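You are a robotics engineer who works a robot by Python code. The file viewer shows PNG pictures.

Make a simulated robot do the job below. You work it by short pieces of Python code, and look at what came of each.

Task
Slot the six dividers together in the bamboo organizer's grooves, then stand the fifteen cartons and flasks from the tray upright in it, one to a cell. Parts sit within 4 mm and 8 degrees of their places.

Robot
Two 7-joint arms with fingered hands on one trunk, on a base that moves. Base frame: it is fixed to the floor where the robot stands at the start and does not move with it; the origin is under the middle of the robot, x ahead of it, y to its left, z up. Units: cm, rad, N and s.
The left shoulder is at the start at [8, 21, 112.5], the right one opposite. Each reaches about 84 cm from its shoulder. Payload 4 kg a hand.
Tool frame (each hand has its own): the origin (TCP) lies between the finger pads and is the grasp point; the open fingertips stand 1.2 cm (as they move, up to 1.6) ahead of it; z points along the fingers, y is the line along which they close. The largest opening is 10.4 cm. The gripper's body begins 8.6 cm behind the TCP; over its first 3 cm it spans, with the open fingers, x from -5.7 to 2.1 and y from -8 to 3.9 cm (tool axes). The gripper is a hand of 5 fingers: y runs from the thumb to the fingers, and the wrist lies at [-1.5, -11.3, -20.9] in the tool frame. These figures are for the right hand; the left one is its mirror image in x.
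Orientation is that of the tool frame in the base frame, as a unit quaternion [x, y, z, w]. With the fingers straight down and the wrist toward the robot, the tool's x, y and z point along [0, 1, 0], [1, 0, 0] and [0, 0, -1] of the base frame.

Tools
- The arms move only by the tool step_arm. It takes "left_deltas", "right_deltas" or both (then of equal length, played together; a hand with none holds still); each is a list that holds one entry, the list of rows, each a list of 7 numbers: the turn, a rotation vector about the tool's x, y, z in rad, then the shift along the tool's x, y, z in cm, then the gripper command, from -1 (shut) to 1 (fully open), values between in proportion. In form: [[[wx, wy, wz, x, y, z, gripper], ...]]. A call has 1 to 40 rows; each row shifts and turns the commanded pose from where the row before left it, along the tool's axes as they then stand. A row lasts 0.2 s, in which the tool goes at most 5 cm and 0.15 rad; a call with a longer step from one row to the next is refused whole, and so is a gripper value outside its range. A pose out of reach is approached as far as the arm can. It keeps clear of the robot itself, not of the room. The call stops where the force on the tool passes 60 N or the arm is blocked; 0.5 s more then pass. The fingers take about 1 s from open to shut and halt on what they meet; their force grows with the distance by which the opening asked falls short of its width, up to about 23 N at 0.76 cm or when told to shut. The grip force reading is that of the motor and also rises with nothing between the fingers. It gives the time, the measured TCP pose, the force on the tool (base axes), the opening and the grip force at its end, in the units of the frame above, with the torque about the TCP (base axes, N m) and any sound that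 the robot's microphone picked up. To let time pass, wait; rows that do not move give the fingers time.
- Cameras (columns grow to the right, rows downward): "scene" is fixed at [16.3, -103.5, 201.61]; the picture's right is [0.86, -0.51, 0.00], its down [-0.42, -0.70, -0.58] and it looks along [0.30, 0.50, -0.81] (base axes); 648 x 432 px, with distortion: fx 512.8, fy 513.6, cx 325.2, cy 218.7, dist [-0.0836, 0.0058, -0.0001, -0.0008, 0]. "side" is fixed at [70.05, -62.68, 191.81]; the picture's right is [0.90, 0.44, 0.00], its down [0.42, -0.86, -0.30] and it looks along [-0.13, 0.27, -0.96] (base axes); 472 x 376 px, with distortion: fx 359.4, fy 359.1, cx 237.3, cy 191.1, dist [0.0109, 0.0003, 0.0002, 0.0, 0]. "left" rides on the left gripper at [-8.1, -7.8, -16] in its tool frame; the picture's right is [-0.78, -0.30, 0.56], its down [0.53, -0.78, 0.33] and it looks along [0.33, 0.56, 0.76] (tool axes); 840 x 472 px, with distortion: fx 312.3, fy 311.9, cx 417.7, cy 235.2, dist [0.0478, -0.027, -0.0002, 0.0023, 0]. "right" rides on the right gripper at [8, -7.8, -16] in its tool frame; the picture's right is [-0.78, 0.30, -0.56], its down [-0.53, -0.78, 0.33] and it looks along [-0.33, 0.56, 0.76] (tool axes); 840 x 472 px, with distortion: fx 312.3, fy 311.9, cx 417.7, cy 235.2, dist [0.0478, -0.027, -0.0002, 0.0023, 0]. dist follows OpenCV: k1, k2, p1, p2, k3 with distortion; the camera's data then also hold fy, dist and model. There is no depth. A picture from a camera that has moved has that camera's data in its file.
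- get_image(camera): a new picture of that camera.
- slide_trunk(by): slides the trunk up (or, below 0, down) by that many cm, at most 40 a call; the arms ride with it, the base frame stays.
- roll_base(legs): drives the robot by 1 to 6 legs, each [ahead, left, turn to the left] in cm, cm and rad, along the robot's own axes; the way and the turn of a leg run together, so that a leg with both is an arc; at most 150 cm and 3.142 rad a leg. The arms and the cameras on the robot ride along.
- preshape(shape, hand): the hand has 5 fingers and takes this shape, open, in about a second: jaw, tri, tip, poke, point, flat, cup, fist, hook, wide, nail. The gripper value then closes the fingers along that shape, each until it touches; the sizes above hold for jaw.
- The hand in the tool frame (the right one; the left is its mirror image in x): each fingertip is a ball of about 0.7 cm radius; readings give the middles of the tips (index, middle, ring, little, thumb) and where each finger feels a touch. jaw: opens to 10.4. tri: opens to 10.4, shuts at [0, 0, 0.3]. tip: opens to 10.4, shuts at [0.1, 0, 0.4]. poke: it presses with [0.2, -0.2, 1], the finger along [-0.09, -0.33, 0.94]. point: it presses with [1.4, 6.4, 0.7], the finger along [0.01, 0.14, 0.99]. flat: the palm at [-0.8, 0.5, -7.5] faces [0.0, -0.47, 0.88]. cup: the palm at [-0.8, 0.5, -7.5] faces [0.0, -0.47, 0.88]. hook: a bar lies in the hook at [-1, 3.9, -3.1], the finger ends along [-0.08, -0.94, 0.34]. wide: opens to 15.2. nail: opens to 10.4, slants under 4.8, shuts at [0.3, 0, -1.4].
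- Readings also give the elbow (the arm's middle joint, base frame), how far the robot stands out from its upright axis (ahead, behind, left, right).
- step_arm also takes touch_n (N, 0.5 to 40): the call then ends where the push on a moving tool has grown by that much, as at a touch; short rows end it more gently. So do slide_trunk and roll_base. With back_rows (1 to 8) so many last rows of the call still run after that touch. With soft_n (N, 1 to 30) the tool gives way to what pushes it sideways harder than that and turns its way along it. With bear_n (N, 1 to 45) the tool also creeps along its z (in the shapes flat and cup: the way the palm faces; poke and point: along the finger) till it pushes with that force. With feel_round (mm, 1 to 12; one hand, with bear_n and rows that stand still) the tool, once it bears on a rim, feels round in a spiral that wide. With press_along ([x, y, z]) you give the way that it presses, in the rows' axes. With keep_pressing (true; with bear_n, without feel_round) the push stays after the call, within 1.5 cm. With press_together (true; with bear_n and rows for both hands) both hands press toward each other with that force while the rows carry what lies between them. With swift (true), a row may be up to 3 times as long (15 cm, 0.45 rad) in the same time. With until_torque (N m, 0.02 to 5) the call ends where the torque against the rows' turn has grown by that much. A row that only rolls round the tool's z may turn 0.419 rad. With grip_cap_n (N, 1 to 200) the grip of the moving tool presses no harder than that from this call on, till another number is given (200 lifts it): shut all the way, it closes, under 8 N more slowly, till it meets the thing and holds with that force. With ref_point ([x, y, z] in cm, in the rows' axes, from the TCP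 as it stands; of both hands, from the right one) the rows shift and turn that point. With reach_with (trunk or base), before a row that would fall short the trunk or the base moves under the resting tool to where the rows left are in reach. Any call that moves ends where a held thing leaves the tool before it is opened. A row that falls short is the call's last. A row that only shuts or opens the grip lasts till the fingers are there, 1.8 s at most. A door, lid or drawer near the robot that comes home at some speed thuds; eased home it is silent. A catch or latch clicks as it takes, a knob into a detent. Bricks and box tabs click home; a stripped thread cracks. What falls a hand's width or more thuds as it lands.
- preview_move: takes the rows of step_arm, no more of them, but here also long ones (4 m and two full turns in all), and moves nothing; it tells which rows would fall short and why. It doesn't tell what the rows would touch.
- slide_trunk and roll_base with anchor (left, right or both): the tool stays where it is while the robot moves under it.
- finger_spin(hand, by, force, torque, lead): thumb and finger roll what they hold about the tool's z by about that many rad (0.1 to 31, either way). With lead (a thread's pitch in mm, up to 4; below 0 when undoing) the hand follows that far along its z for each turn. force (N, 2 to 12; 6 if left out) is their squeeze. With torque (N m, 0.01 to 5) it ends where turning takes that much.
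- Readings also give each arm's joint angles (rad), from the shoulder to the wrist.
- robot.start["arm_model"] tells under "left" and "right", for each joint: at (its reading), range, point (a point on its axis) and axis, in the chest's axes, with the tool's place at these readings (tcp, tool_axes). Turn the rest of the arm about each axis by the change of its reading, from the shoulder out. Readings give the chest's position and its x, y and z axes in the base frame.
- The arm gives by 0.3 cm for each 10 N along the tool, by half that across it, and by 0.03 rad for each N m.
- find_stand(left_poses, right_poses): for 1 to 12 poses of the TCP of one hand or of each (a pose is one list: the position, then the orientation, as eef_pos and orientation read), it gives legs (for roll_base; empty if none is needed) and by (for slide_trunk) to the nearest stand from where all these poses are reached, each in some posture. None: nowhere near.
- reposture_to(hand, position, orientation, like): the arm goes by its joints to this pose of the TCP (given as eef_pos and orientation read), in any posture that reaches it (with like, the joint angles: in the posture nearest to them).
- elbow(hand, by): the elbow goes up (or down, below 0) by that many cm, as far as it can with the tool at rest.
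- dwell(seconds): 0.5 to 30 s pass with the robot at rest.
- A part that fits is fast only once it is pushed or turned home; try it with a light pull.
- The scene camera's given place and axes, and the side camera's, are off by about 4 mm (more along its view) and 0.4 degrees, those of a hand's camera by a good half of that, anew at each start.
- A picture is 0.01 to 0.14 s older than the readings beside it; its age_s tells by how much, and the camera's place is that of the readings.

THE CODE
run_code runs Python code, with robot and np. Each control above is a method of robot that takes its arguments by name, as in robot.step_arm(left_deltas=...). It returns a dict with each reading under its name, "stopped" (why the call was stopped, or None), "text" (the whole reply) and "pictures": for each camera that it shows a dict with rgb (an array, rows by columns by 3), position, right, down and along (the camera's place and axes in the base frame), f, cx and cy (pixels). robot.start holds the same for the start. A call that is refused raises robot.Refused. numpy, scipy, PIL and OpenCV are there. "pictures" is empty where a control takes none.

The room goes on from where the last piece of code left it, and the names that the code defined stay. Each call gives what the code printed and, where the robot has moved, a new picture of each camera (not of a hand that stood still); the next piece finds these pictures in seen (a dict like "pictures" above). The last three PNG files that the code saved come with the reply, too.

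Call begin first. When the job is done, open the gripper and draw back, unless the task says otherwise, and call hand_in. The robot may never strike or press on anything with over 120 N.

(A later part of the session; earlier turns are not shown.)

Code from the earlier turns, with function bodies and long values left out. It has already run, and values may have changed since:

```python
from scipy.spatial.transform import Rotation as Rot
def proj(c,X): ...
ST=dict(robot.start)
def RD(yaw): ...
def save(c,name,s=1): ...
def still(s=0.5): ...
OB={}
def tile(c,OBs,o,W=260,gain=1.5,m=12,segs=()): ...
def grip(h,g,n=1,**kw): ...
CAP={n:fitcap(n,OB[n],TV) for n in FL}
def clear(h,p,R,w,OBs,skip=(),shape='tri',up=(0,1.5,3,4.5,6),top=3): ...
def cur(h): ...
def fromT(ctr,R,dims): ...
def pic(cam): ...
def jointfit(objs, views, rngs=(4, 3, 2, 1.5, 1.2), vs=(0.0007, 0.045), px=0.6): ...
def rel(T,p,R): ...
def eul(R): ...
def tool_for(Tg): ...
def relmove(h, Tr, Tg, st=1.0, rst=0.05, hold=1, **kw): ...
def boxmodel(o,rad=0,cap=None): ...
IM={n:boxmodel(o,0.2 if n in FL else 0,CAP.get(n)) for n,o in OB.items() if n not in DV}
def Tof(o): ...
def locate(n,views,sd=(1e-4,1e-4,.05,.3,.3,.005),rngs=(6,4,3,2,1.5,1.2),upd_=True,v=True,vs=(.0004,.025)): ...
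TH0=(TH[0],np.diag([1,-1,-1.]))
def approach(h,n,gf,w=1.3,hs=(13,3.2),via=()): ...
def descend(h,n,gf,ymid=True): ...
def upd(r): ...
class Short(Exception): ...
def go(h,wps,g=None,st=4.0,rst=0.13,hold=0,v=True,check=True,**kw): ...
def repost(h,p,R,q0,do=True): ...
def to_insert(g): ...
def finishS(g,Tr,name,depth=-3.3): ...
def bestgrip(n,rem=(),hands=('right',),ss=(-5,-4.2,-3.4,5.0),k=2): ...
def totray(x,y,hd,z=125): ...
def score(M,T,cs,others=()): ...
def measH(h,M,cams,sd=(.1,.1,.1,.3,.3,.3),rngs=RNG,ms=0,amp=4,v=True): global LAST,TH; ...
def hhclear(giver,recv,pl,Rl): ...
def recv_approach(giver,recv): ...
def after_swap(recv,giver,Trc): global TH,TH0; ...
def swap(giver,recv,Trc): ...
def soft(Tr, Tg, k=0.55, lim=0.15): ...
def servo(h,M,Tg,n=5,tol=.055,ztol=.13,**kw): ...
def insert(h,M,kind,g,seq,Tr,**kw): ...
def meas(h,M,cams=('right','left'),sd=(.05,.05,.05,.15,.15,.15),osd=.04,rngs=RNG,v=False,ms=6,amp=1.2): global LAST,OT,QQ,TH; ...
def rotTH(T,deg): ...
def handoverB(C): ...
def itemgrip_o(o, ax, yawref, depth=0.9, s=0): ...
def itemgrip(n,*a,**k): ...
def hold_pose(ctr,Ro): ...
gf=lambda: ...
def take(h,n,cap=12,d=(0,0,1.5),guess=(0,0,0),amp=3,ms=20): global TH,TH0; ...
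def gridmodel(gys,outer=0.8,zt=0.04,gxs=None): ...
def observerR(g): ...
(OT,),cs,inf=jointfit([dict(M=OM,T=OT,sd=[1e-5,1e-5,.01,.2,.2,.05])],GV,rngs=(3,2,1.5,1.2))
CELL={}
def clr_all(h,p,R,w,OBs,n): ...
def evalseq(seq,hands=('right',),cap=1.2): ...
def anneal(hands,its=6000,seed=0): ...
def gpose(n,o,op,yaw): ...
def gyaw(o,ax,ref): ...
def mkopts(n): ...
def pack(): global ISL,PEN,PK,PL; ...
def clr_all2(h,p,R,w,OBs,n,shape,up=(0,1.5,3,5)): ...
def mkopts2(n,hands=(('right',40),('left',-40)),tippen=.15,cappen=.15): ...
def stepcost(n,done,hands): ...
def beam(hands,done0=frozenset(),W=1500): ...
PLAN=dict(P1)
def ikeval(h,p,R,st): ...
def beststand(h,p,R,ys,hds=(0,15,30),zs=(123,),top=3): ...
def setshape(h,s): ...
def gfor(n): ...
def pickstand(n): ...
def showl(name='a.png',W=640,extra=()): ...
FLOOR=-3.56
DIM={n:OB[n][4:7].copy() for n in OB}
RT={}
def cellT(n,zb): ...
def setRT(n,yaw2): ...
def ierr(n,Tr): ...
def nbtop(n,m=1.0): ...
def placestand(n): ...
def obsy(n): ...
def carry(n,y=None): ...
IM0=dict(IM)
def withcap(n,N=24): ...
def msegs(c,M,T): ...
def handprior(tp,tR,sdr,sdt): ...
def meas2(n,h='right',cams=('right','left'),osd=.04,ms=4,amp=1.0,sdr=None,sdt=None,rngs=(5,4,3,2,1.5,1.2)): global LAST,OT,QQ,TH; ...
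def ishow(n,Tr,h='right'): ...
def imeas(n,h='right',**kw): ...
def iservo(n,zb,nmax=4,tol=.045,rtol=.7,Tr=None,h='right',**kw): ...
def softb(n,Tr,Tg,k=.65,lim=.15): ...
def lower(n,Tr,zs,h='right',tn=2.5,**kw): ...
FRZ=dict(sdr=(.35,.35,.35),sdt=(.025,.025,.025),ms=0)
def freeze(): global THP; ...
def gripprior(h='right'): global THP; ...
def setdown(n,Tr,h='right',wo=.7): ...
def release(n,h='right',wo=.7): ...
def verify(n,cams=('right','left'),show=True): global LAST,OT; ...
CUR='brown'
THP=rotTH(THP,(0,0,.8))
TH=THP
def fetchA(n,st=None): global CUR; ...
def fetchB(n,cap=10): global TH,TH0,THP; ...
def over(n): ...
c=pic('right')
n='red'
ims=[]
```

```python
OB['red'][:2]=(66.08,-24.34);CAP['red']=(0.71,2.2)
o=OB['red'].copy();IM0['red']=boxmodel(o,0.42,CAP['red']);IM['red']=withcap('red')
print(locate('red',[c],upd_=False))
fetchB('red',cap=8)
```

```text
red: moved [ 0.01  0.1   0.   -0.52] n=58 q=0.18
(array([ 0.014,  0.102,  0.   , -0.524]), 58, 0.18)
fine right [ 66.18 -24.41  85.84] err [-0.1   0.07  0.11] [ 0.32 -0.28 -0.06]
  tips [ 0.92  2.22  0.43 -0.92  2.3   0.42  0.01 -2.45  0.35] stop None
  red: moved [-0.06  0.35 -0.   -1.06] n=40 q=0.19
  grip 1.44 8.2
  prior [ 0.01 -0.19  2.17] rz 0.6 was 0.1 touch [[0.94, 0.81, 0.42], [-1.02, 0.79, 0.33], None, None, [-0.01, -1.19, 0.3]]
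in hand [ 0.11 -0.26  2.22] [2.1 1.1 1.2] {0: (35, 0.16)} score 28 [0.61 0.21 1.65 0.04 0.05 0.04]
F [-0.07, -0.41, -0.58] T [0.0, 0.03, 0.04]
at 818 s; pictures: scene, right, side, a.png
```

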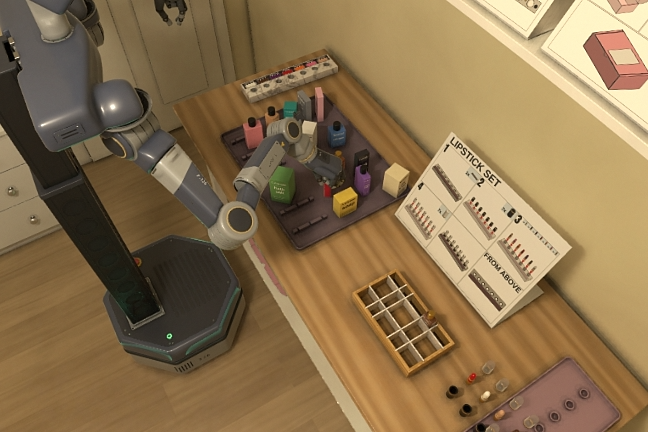

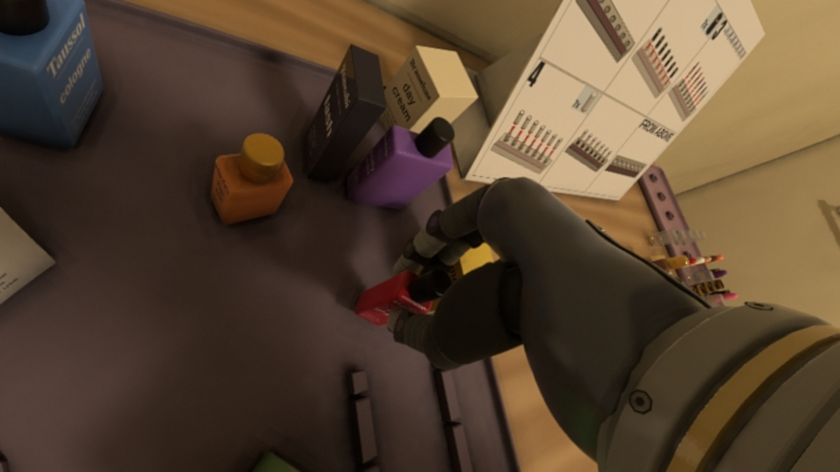

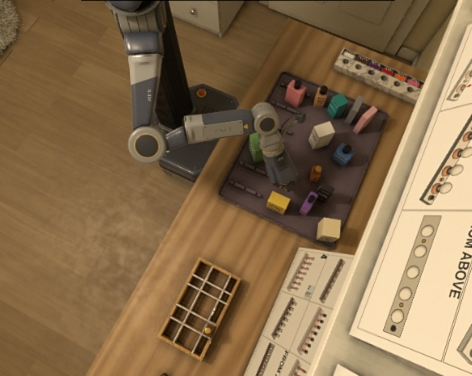

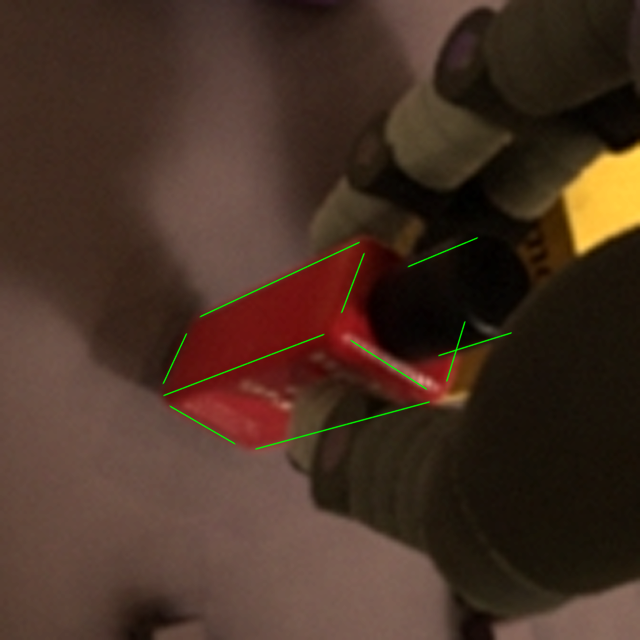

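```python
Tr=carry('red');print(ST['right_touch']);Tr=iservo('red',.4,Tr=Tr);showl()
```

```text
place stand [(np.float64(0.55), -40, np.float64(0.56)), (np.float64(0.55), -44, np.float64(0.55)), (np.float64(0.54), -48, np.float64(0.54))]
drive None [ 12.88  -39.87   -0.057 123.81 ]
 red: e [0.15 0.03] z 3.97 rot [-0.1  0.4 -1.1] F [0.16, -0.12, -0.33] q 0.15 n [35, 50] inhand [2.4 0.8 2.1] dev [ 1.6  1.4  0.7  1.  -0.5  0.8]
  org [ 60.63 -68.56  84.22] -0.5
[[0.95, 0.81, 0.42], [-0.85, 0.81, 0.36], None, None, [-0.13, -1.17, 0.29]]
 red: e [-0.06 -0.01] z 0.51 rot [-1.5  0.5  0.5] F [0.11, -0.07, -0.47] q 0.23 n [36, 49] inhand [ 2.7 -0.4  1.6] dev [ 1.8 -0.7  0.5  2.  -0.4  0.6]
 red: e [0.04 0.11] z 0.43 rot [ 1.6  0.1 -0.2] F [-0.44, -0.01, -0.29] q 0.34 n [35, 50] inhand [2.6 1.  2.3] dev [ 1.7  1.7  0.8  1.2 -0.3  0.7]
 red: e [0.03 0.08] z 0.33 rot [ 0.3 -0.4  0.2] F [-0.09, 0.0, -0.64] q 0.32 n [34, 48] inhand [2.5 1.1 1.9] dev [ 1.7  1.9  0.6  1.4 -0.4  0.9]
 red: e [ 0.   -0.07] z 0.47 rot [-1.5  0.2  0.3] F [0.01, -0.05, 0.14] q 0.24 n [37, 50] inhand [ 2.8 -0.3  1.8] dev [ 1.8 -0.6  0.5  1.9 -0.3  0.6]
at 840 s; pictures: scene, right, left, side, a.png
```

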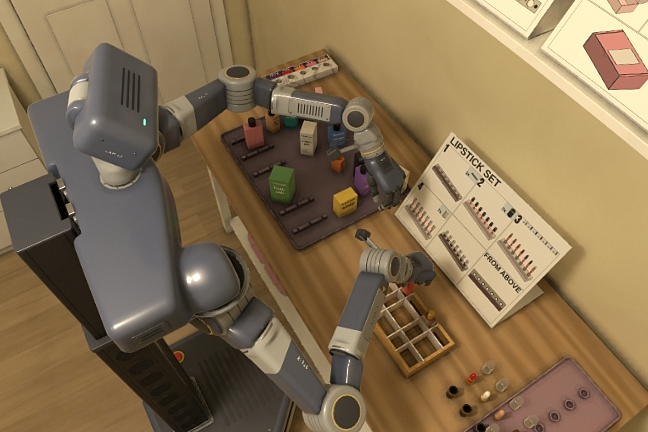

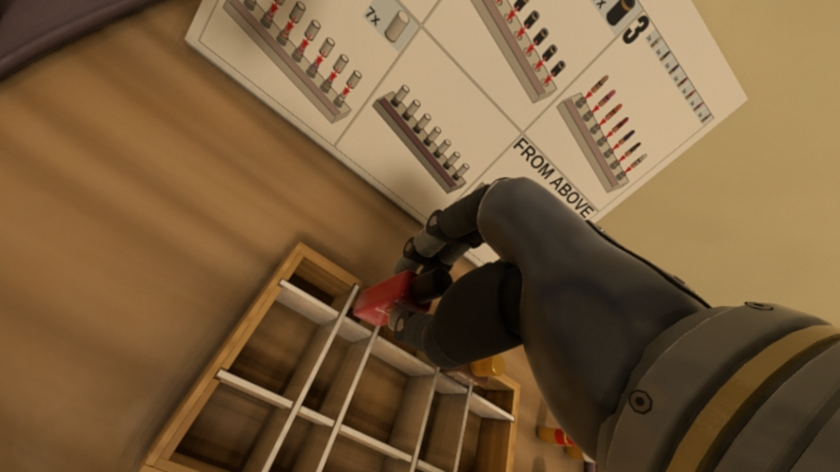

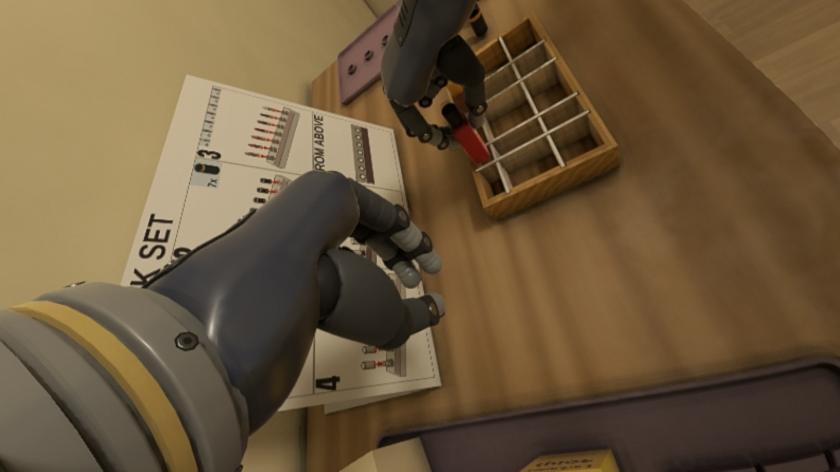

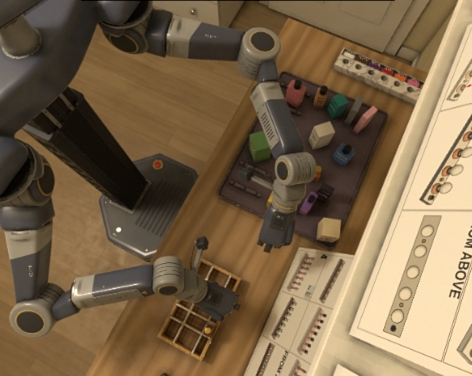

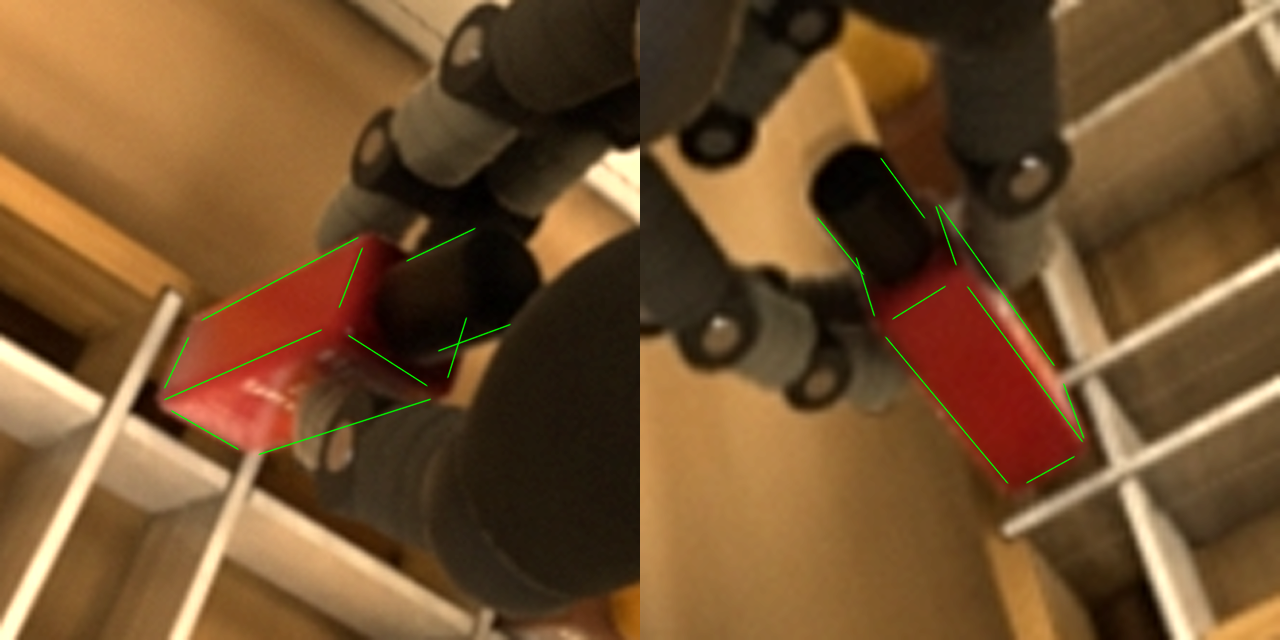

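```python
def avgT(L): return np.mean([t[0] for t in L],0),Rot.from_matrix([t[1] for t in L]).mean().as_matrix()
HIST=[]
def imeas(n,h='right',**kw):
    still();Tr=meas2(n,h,**kw);ishow(n,Tr,h);HIST.append(TH);return Tr
def freeze(k=4):
    global TH,THP
    TH=THP=avgT(HIST[-k:])
HIST[:]=[TH,rotTH((TH[0]+[-.045,0,.01],TH[1]),(-.2,1.35,.2))];freeze()
FZ=dict(sdr=(.15,.15,.15),sdt=(.015,.015,.015),ms=0)
n='red';Tr=iservo(n,.35,nmax=3,tol=.04,**FZ)
Tr,ok=lower(n,Tr,[-.8,-3.2],**FZ);showl()
if ok: Tr=setdown(n,Tr)
```

```text
red: e [ 0.01 -0.03] z 0.47 rot [-0.9  0.2  0.2] F [-0.15, 0.18, -0.04] q 0.45 n [36, 49] inhand [2.7 0.3 1.8] dev [ 0.2 -0.2  0.   0.2 -0.1  0.1]
 red: e [ 0.01 -0.07] z 0.38 rot [-0.4 -0.1 -0.3] F [-0.08, -0.42, 0.02] q 0.4 n [35, 50] inhand [2.7 0.3 1.8] dev [ 0.1 -0.2  0.   0.3 -0.   0.2]
 red: e [-0.05 -0.04] z 0.28 rot [-0.4  0.1  0.2] F [0.34, 0.02, -0.21] q 0.36 n [39, 51] inhand [2.7 0.3 1.8] dev [ 0.2 -0.1  0.   0.2 -0.5  0.2]
 red: e [0.01 0.01] z 0.37 rot [ 0.1 -0.2 -0.3] F [-0.13, 0.36, -0.28] q 0.31 n [36, 49] inhand [2.7 0.3 1.8] dev [ 0.1 -0.2  0.   0.2 -0.2  0.2]
   stopped in row 3 (right hand): the force on the tool changed by as much as was asked; the commanded pose now lies on the row's line, as far along as the tool got
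 red: e [ 0.07 -0.01] z 0.11 rot [ 0.2 -0.1 -0.2] F [0.0, -0.1, 0.12] q 0.38 n [33, 48] inhand [2.7 0.3 1.8] dev [ 0.  -0.2 -0.1  0.1 -0.3  0. ]
at 846 s; pictures: scene, right, side, a.png
```

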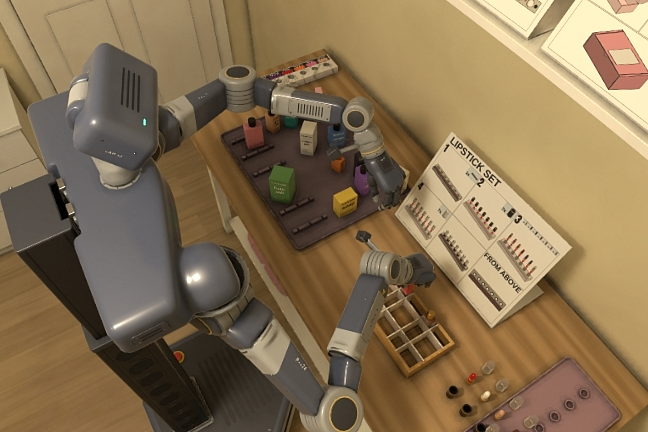

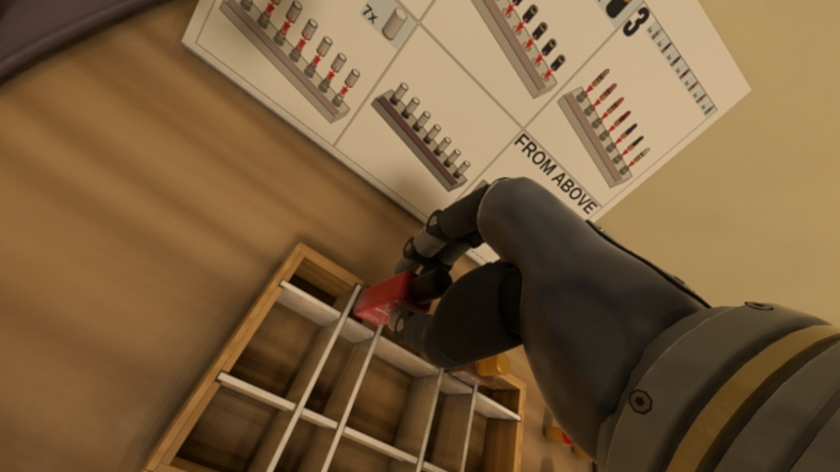

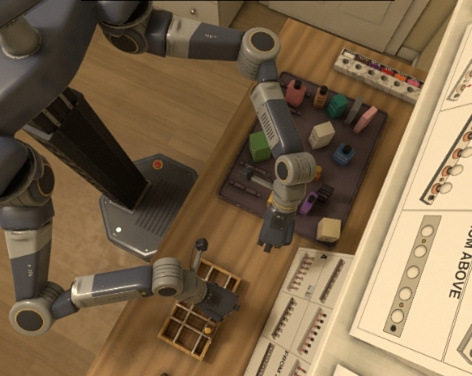

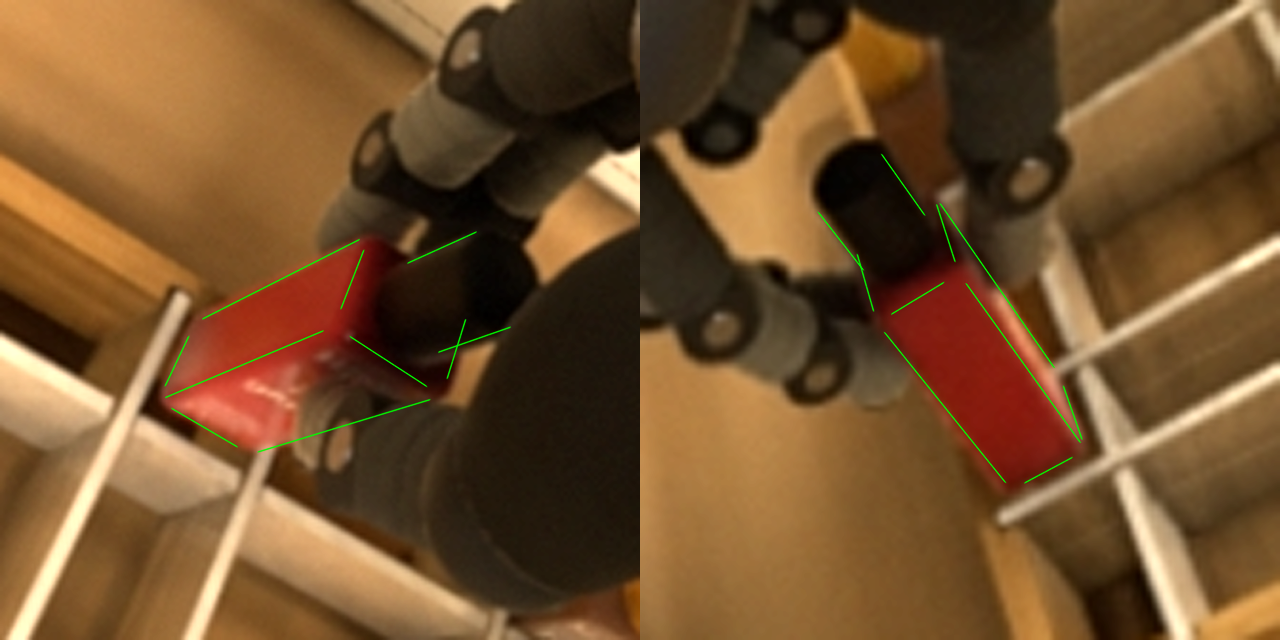

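```python
OFF={}
def cellT(n,zb):
    cx,cy=np.array(CELL[n][:2],float)+OFF.get(n,0);return np.array([cx,cy,zb+DIM[n][2]/2]),RT[n]
def ierr(n,Tr):
    hz=DIM[n][2]/2;b=Tr[0]-Tr[1][:,2]*hz;e=b[:2]-np.array(CELL[n][:2],float)-OFF.get(n,0);r=eul(Tr[1]@RT[n].T)
    return e,r,b[2]
OFF['red']=np.array([-.07,0])
relmove('right',Tr,(Tr[0]+[0,0,.2],Tr[1]))
Tr=iservo(n,.3,nmax=3,tol=.04,**FZ)
Tr,ok=lower(n,Tr,[-.6],**FZ);showl()
```

```text
red: e [0.1  0.02] z 0.29 rot [ 0.2 -0.2 -0.2] F [0.49, -0.03, 0.31] q 0.4 n [35, 49] inhand [2.7 0.3 1.8] dev [ 0.  -0.2 -0.   0.4  0.1  0.1]
 red: e [0.02 0.02] z 0.29 rot [-0.1  0.2  0.2] F [-0.5, -0.13, -0.33] q 0.43 n [36, 49] inhand [2.7 0.3 1.8] dev [ 0.  -0.3 -0.1  0.2  0.   0. ]
 red: e [-0.01  0.01] z -0.63 rot [-0.1  0.2  0.1] F [-0.27, 0.01, 0.11] q 0.75 n [24, 39] inhand [2.7 0.3 1.8] dev [-0.1 -0.1 -0.1  0.1 -0.3 -0.1]
at 850 s; pictures: scene, right, side, a.png
```

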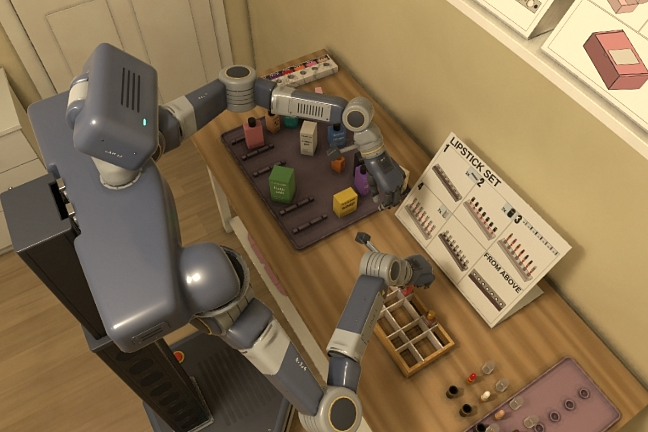

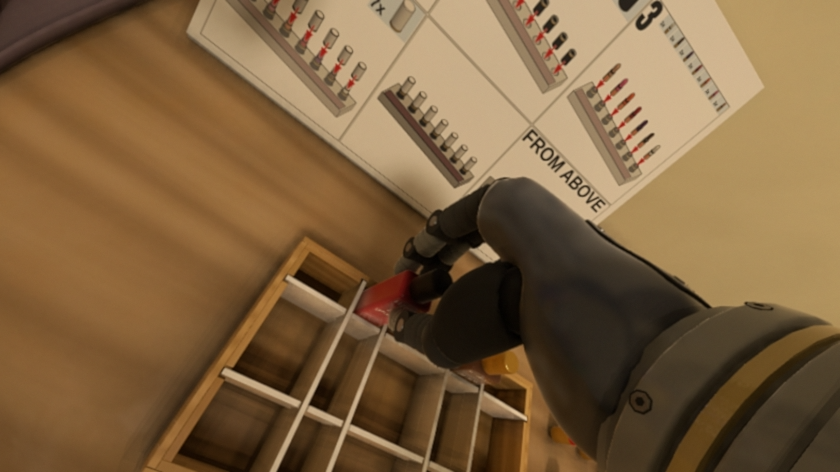

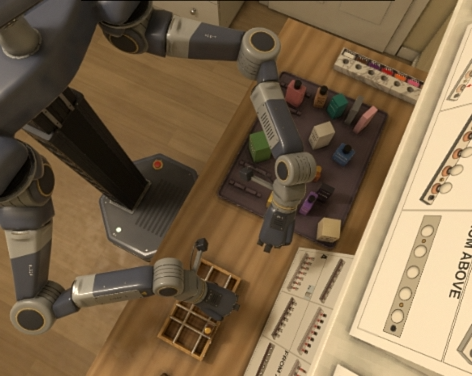

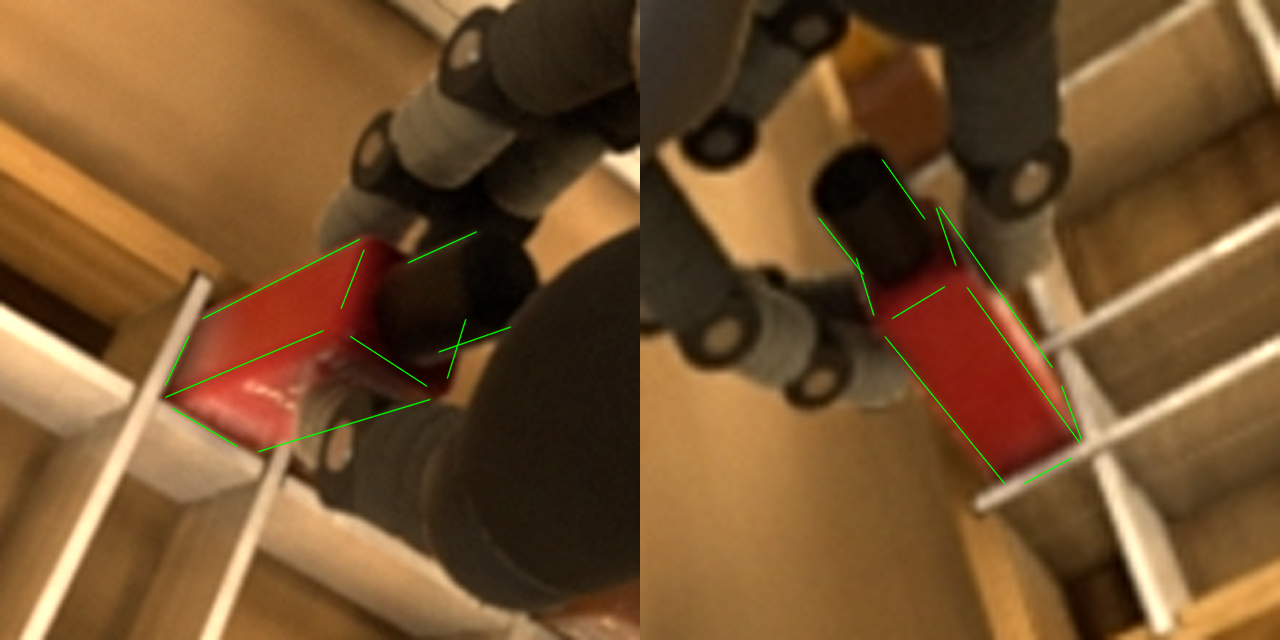

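```python
def finish(n,Tr,wo=1.0,zs=(-2.0,-3.25)):
    Tr,ok=lower(n,Tr,zs,**FZ)
    if not ok: showl();raise Short('stopped on the way down')
    Tr=setdown(n,Tr)
    if ierr(n,Tr)[2]>FLOOR+.3: showl();raise Short('not on the floor')
    OFF.pop(n,None);return release(n,wo=wo)
Tr=finish('red',Tr)
```

```text
red: e [-0.01 -0.07] z -1.92 rot [-0.   0.2  0.1] F [-0.15, 0.44, -0.22] q 0.52 n [18, 30] inhand [2.7 0.3 1.8] dev [ 0.2  0.1 -0.   0.1  0.2 -0.1]
 red: e [ 0.02 -0.04] z -3.36 rot [-0.1  0.1  0.1] F [-0.33, -0.13, -0.35] q 0.75 n [13, 22] inhand [2.7 0.4 1.8] dev [-0.2  0.2  0.  -0.1 -0.  -0.1]
  down: stopped in row 4 (right hand): the force on the tool changed by as much as was asked; the commanded pose now lies on the row's line, as far along as the tool got [-0.34, 0.15, 0.5]
 red: e [ 0.06 -0.01] z -3.44 rot [-0.   0.2  0.1] F [-0.34, 0.15, 0.5] q 0.37 n [13, 20] inhand [2.6 0.3 1.9] dev [-0.2 -0.1  0.   0.7  0.2 -0.1]
  opened 1.26 -> 3.01 None [0.05, -0.04, 0.17]
PLACED red: e [-0.03  0.01] z -3.37 rot [0.5 0.3 0.1] org [ 60.64 -68.63  84.27] -0.49 {0: (535, 0.26), 1: (750, 0.18), 100: (35, 0.36), 101: (39, 0.29)}
at 861 s; pictures: scene, right, side, a.png
```

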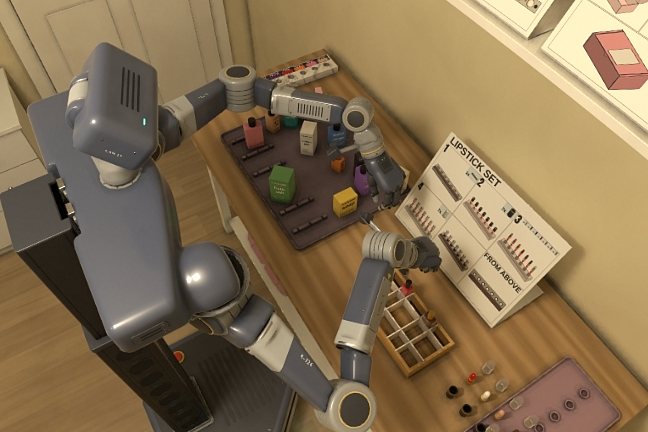

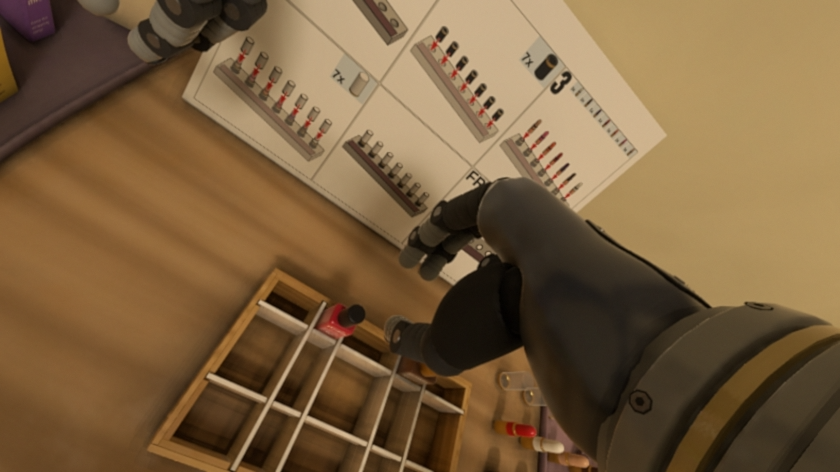

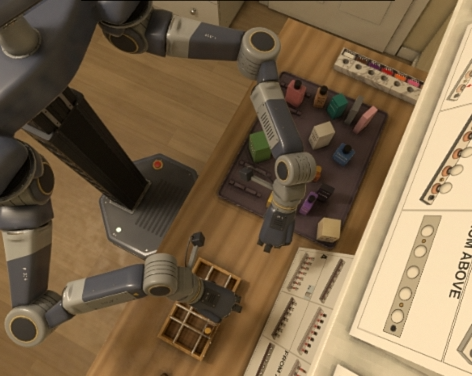

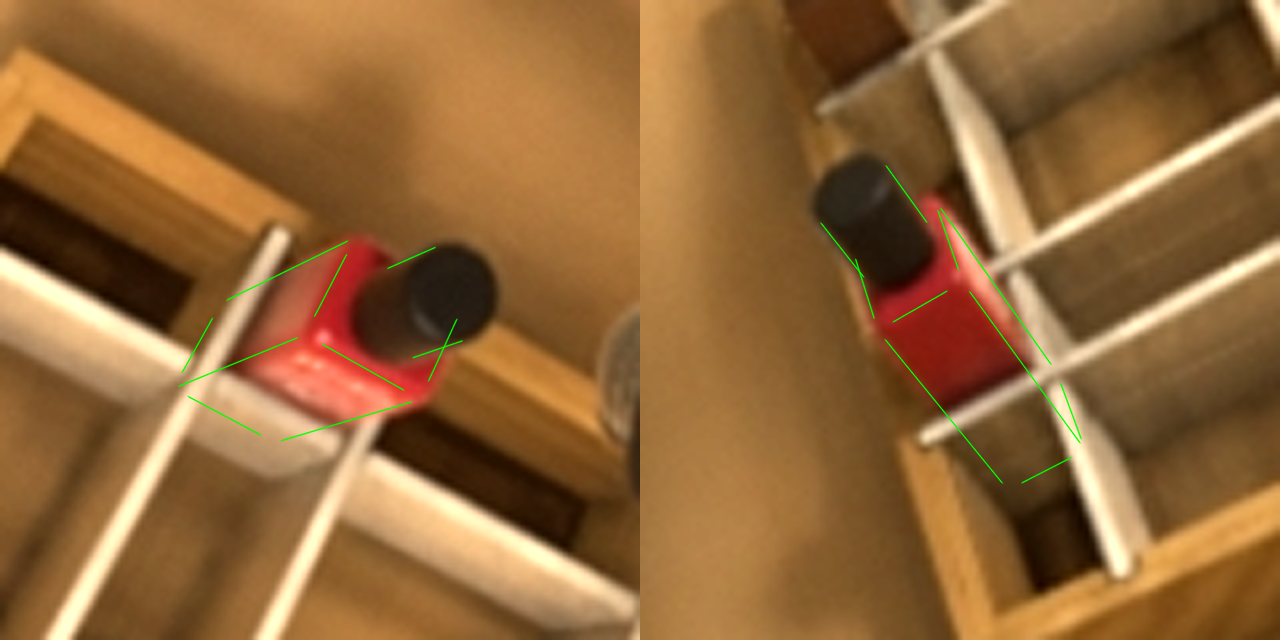

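```python
fetchA('black')
```

```text
black (0.49, np.float64(-22.0), 30, 124, np.float64(0.61), [0.9, 1.1, -1.3, 0.9, 1.7, -1.2, -1.2], [54.0, -49.0, 111.0])
drive None [ 12.71  -22.24   30.195 123.69 ]
right p=[ 79.59 -22.28 102.75] err=[ 0.02 -0.01  0.08] [ 0.2 -0.1  0. ] F=[0.6, 0.5, 0.4] w=3.17 q=[ 0.9  1.3 -1.1  1.   1.6 -1.5 -1. ] elb=[ 56. -49. 114.] stop=None
  recheck ['black', 'purple', 'orange', 'cream'] suspect: []
  black: moved [ 0.03 -0.03  0.    0.02] n=139 q=0.18
  clear [(1.27, 'purple'), (3.93, 'orange'), (5.1, 'cream')]
fine right [ 79.64 -22.32  93.62] err [ 0.01 -0.01  0.01] [-0.12 -0.16 -0.21]
  recheck ['black', 'purple', 'orange', 'cream'] suspect: []
  black: moved [-0.   -0.07 -0.   -0.24] n=106 q=0.16
at 877 s; pictures: scene, right, left, side, a.png
```

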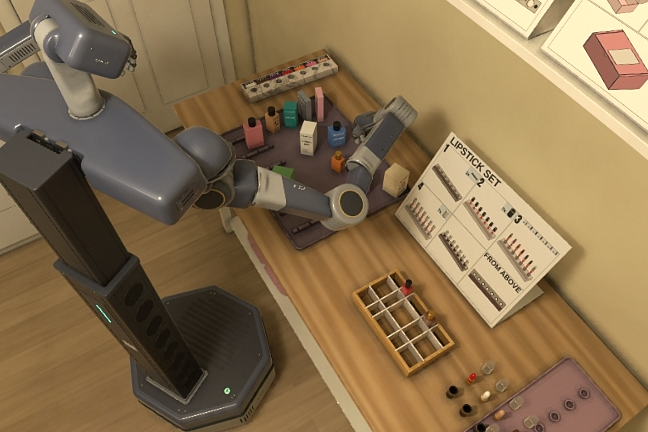

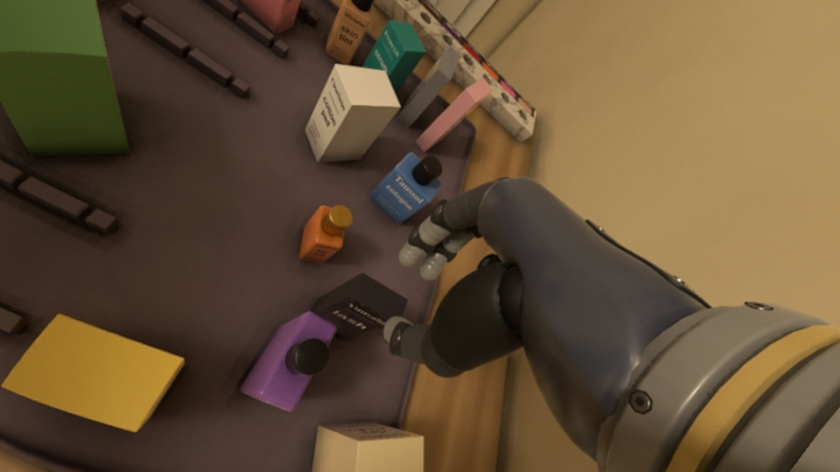

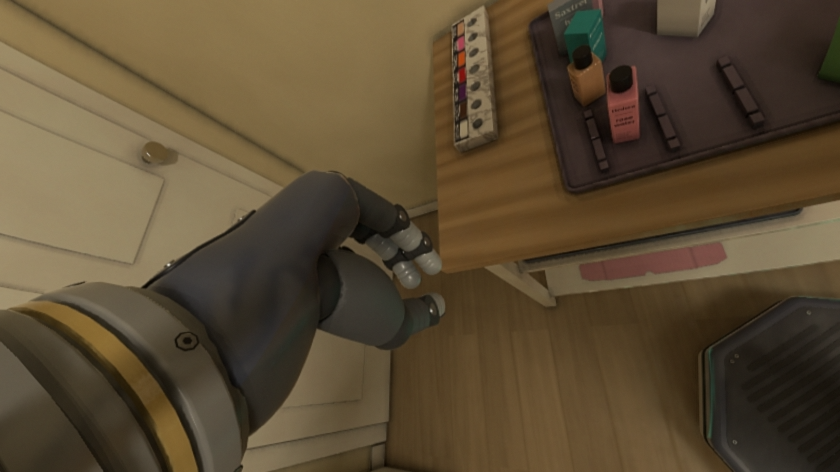

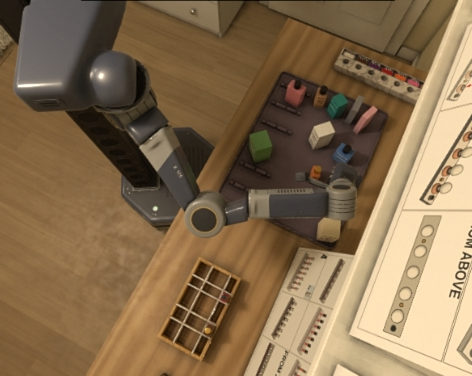

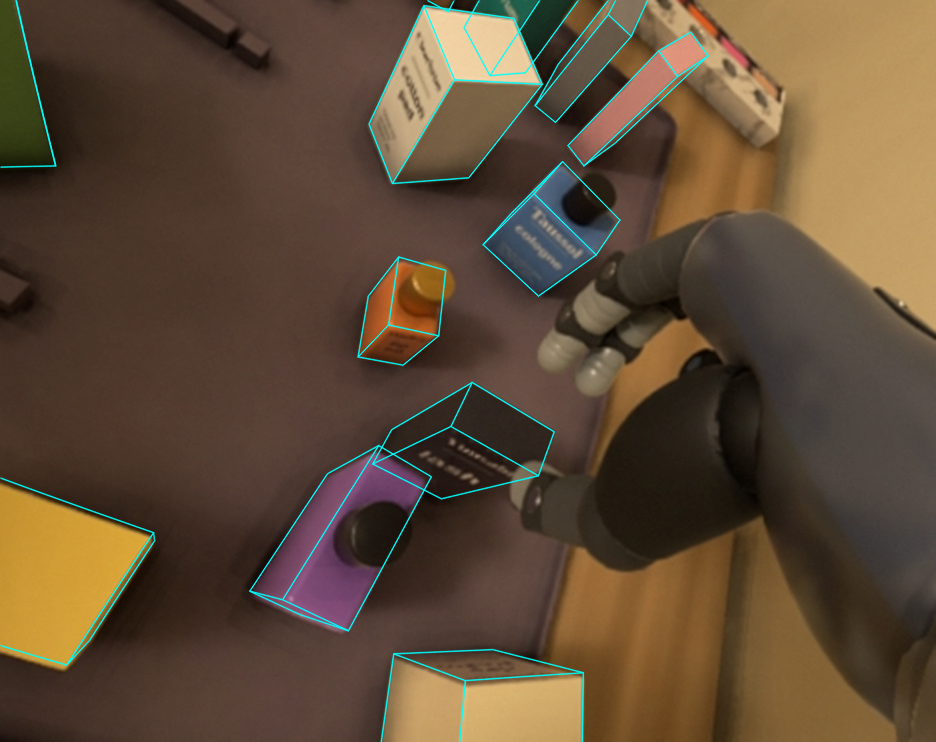

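```python
n='black';PLAN[n]=dict(PLAN[n],dep=.7);print(clear('right',*gfor(n)(),3.2,OB,(n,)))
def align(n,Tr,zb=.4):
    HIST[:]=[TH];Tr=iservo(n,zb,Tr=Tr,nmax=2,tol=.06,rtol=1.0)
    if len(HIST)<4: Tr=imeas(n)
    showl('b.png');freeze(3);return iservo(n,.3,nmax=3,tol=.04,**FZ)
fetchB(n,cap=10)
dv=eul(TH[1]@TH0[1].T)
if np.abs(dv).max()>7: raise Short('turned in hand')
Tr=carry(n);Tr=align(n,Tr);showl()
```

```text
[(1.2, 'purple'), (3.9, 'orange'), (4.99, 'cream')]
fine right [ 79.7  -22.41  89.71] err [-0.06  0.01 -0.03] [0.09 0.14 0.12]
  tips [ 0.9   2.33  0.4  -0.78  2.31  0.37  0.05 -2.44  0.33] stop None
  black: moved [-0.05  0.1   0.   -0.21] n=99 q=0.17
  grip 1.26 9.7
  prior [ 0.57 -0.15  4.27] rz -3.3 was -0.1 touch [[0.82, 0.76, 0.52], [-0.9, 0.86, 0.38], None, None, [0.05, -1.12, 0.32]]
in hand [ 0.48 -0.22  4.34] [ 0.6 -1.4 -4.6] {0: (113, 0.2)} score 61 [0.2  0.18 0.35 0.05 0.05 0.04]
F [0.01, -0.39, -0.38] T [-0.01, 0.01, 0.01]
place stand [(np.float64(0.55), -40, np.float64(0.55)), (np.float64(0.54), -44, np.float64(0.54)), (np.float64(0.54), -48, np.float64(0.54))]
drive None [ 13.38 -39.98   0.   123.54]
 black: e [-0.01 -0.21] z 5.84 rot [-0.2 -0.4  1.4] F [0.01, 0.0, -0.22] q 0.2 n [133, 159] inhand [ 0.4 -1.1 -6.5] dev [ 0.2 -1.9 -1.6 -0.9 -0.7  0. ]
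  org [ 60.75 -68.59  84.27] -0.47
 black: e [0.1  0.12] z 0.49 rot [ 0.3 -0.3  0.2] F [0.4, 0.16, -0.06] q 0.18 n [135, 152] inhand [ 0.4 -1.2 -6.7] dev [ 0.3 -2.  -1.7 -0.6 -0.8  0.6]
 black: e [ 0.03 -0.05] z 0.40 rot [-0.1 -0.1  0. ] F [-0.03, -0.29, -0.57] q 0.21 n [141, 146] inhand [ 0.4 -1.2 -6.6] dev [ 0.3 -2.  -1.6 -0.5 -0.8  0.6]
 black: e [ 0.03 -0.05] z 0.39 rot [-0.  -0.1  0. ] F [-0.1, -0.12, -0.58] q 0.2 n [140, 144] inhand [ 0.4 -1.1 -6.5] dev [ 0.2 -1.9 -1.6 -0.5 -0.8  0.6]
 black: e [ 0.03 -0.06] z 0.39 rot [-0.1 -0.1  0.1] F [0.07, 0.12, -0.44] q 0.21 n [140, 148] inhand [ 0.4 -1.2 -6.6] dev [-0.1 -0.3  0.1  0.1  0.   0.1]
 black: e [0.03 0.01] z 0.23 rot [-0.1 -0.1 -0.1] F [0.05, -0.35, -0.25] q 0.16 n [137, 145] inhand [ 0.4 -1.1 -6.4] dev [-0.1  0.4  1.3  1.1  0.9  0.2]
at 906 s; pictures: scene, right, left, side, b.png, a.png
```

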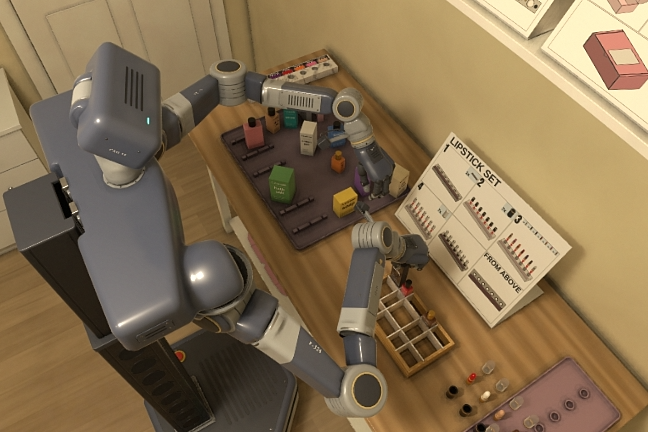

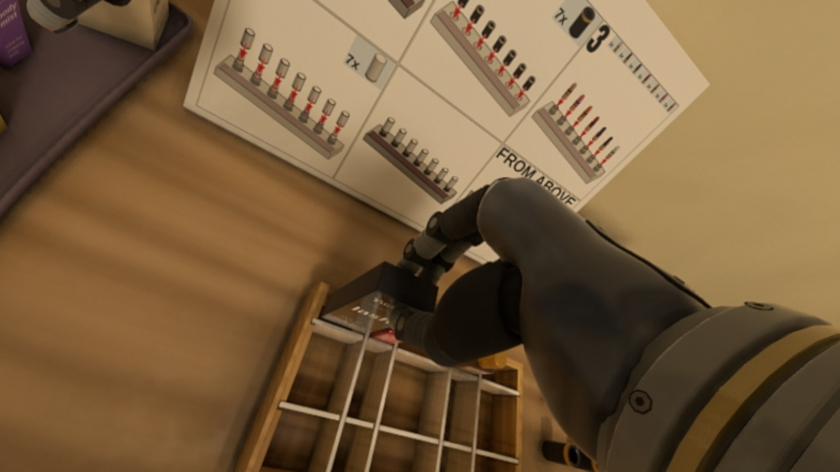

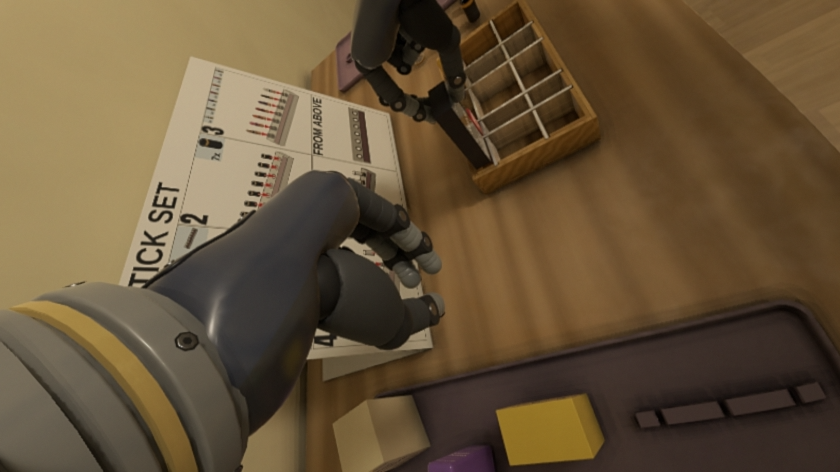

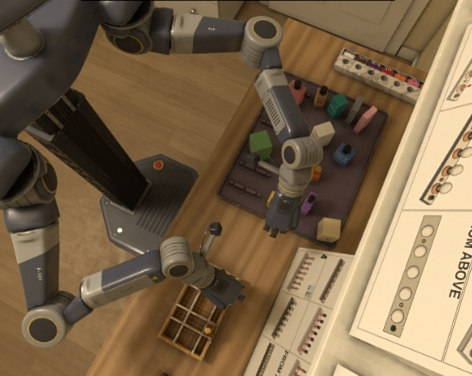

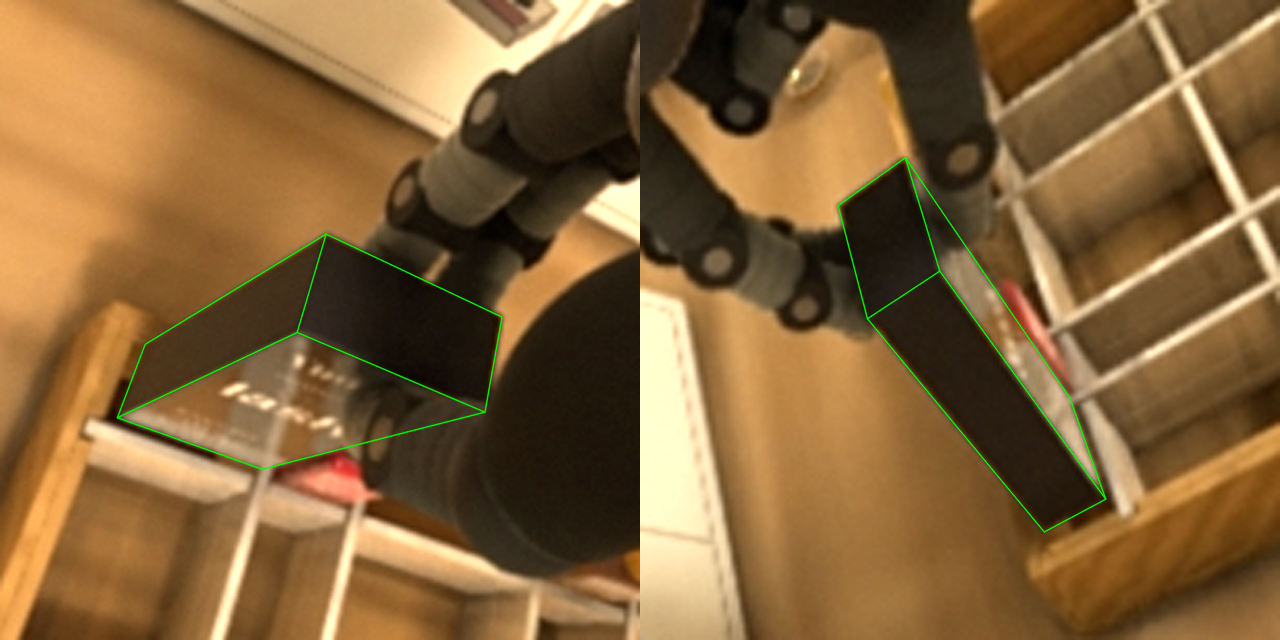

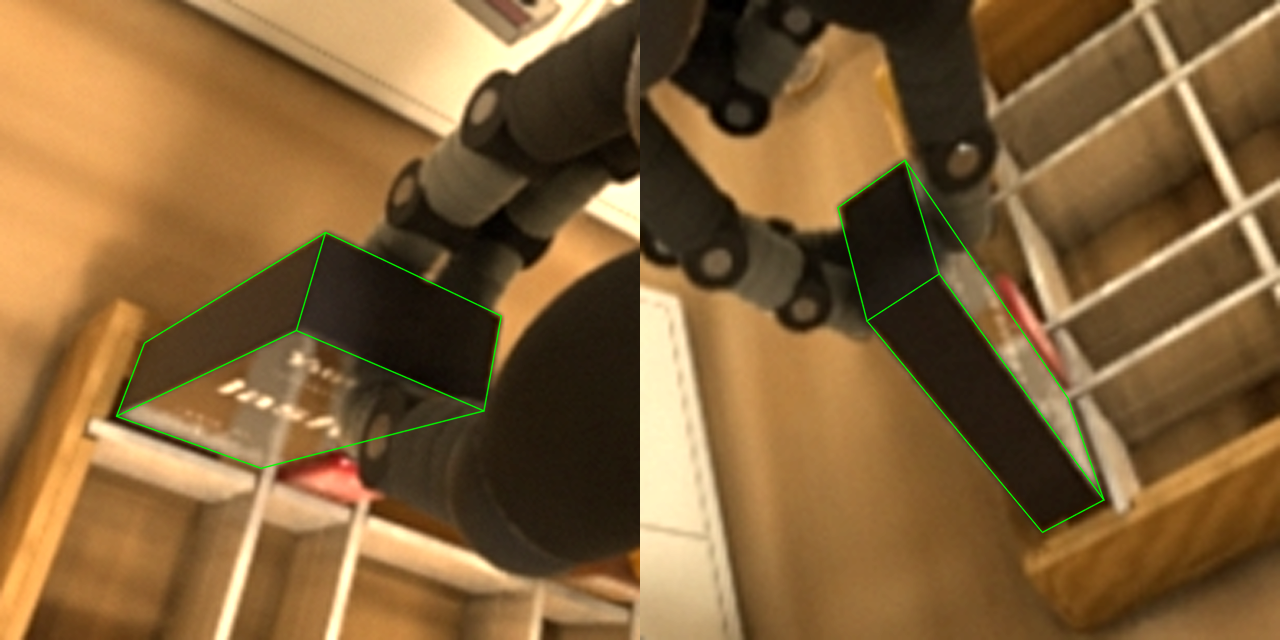

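```python
OFF[n]=np.array([-.03,0])
Tr,ok=lower(n,Tr,[-.6],**FRZ)
if ok: Tr=finish(n,Tr)
else: showl()
```

```text
black: e [ 0.02 -0.02] z -0.59 rot [-0.1 -0.2 -0.5] F [-0.26, -0.15, -0.01] q 0.22 n [105, 116] inhand [ 0.2 -1.2 -6. ] dev [-0.5 -0.2  1.8  0.9  0.3  0.4]
 black: e [-0.11  0.1 ] z -1.93 rot [0.1 0.4 0.8] F [-0.16, -0.18, -0.51] q 0.23 n [92, 109] inhand [ 0.4 -1.2 -6.7] dev [-0.  -0.1 -1.  -0.7 -0.5 -0.2]
 black: e [0.05 0.05] z -3.24 rot [ 0.  -0.   0.1] F [-0.17, -0.03, -0.3] q 0.22 n [83, 89] inhand [ 0.4 -1.1 -6.5] dev [-0.3  0.3  0.4  0.5  0.4 -0. ]
  down: stopped in row 5 (right hand): the force on the tool changed by as much as was asked; the commanded pose now lies on the row's line, as far along as the tool got [-0.37, 0.47, 0.74]
 black: e [0.02 0.05] z -3.61 rot [-0.1 -0.  -0.2] F [-0.37, 0.47, 0.74] q 0.2 n [74, 80] inhand [ 0.4 -1.2 -6.3] dev [-0.1 -0.1  0.7  0.6  0.3  0.1]
  opened 1.42 -> 2.87 None [0.2, 0.1, -0.01]
PLACED black: e [-0.01  0.06] z -3.55 rot [-0.  -0.2 -0.1] org [ 60.76 -68.6   84.28] -0.43 {0: (388, 0.23), 1: (603, 0.18), 100: (108, 0.17), 101: (117, 0.14)}
at 918 s; pictures: scene, right, side, a.png
```

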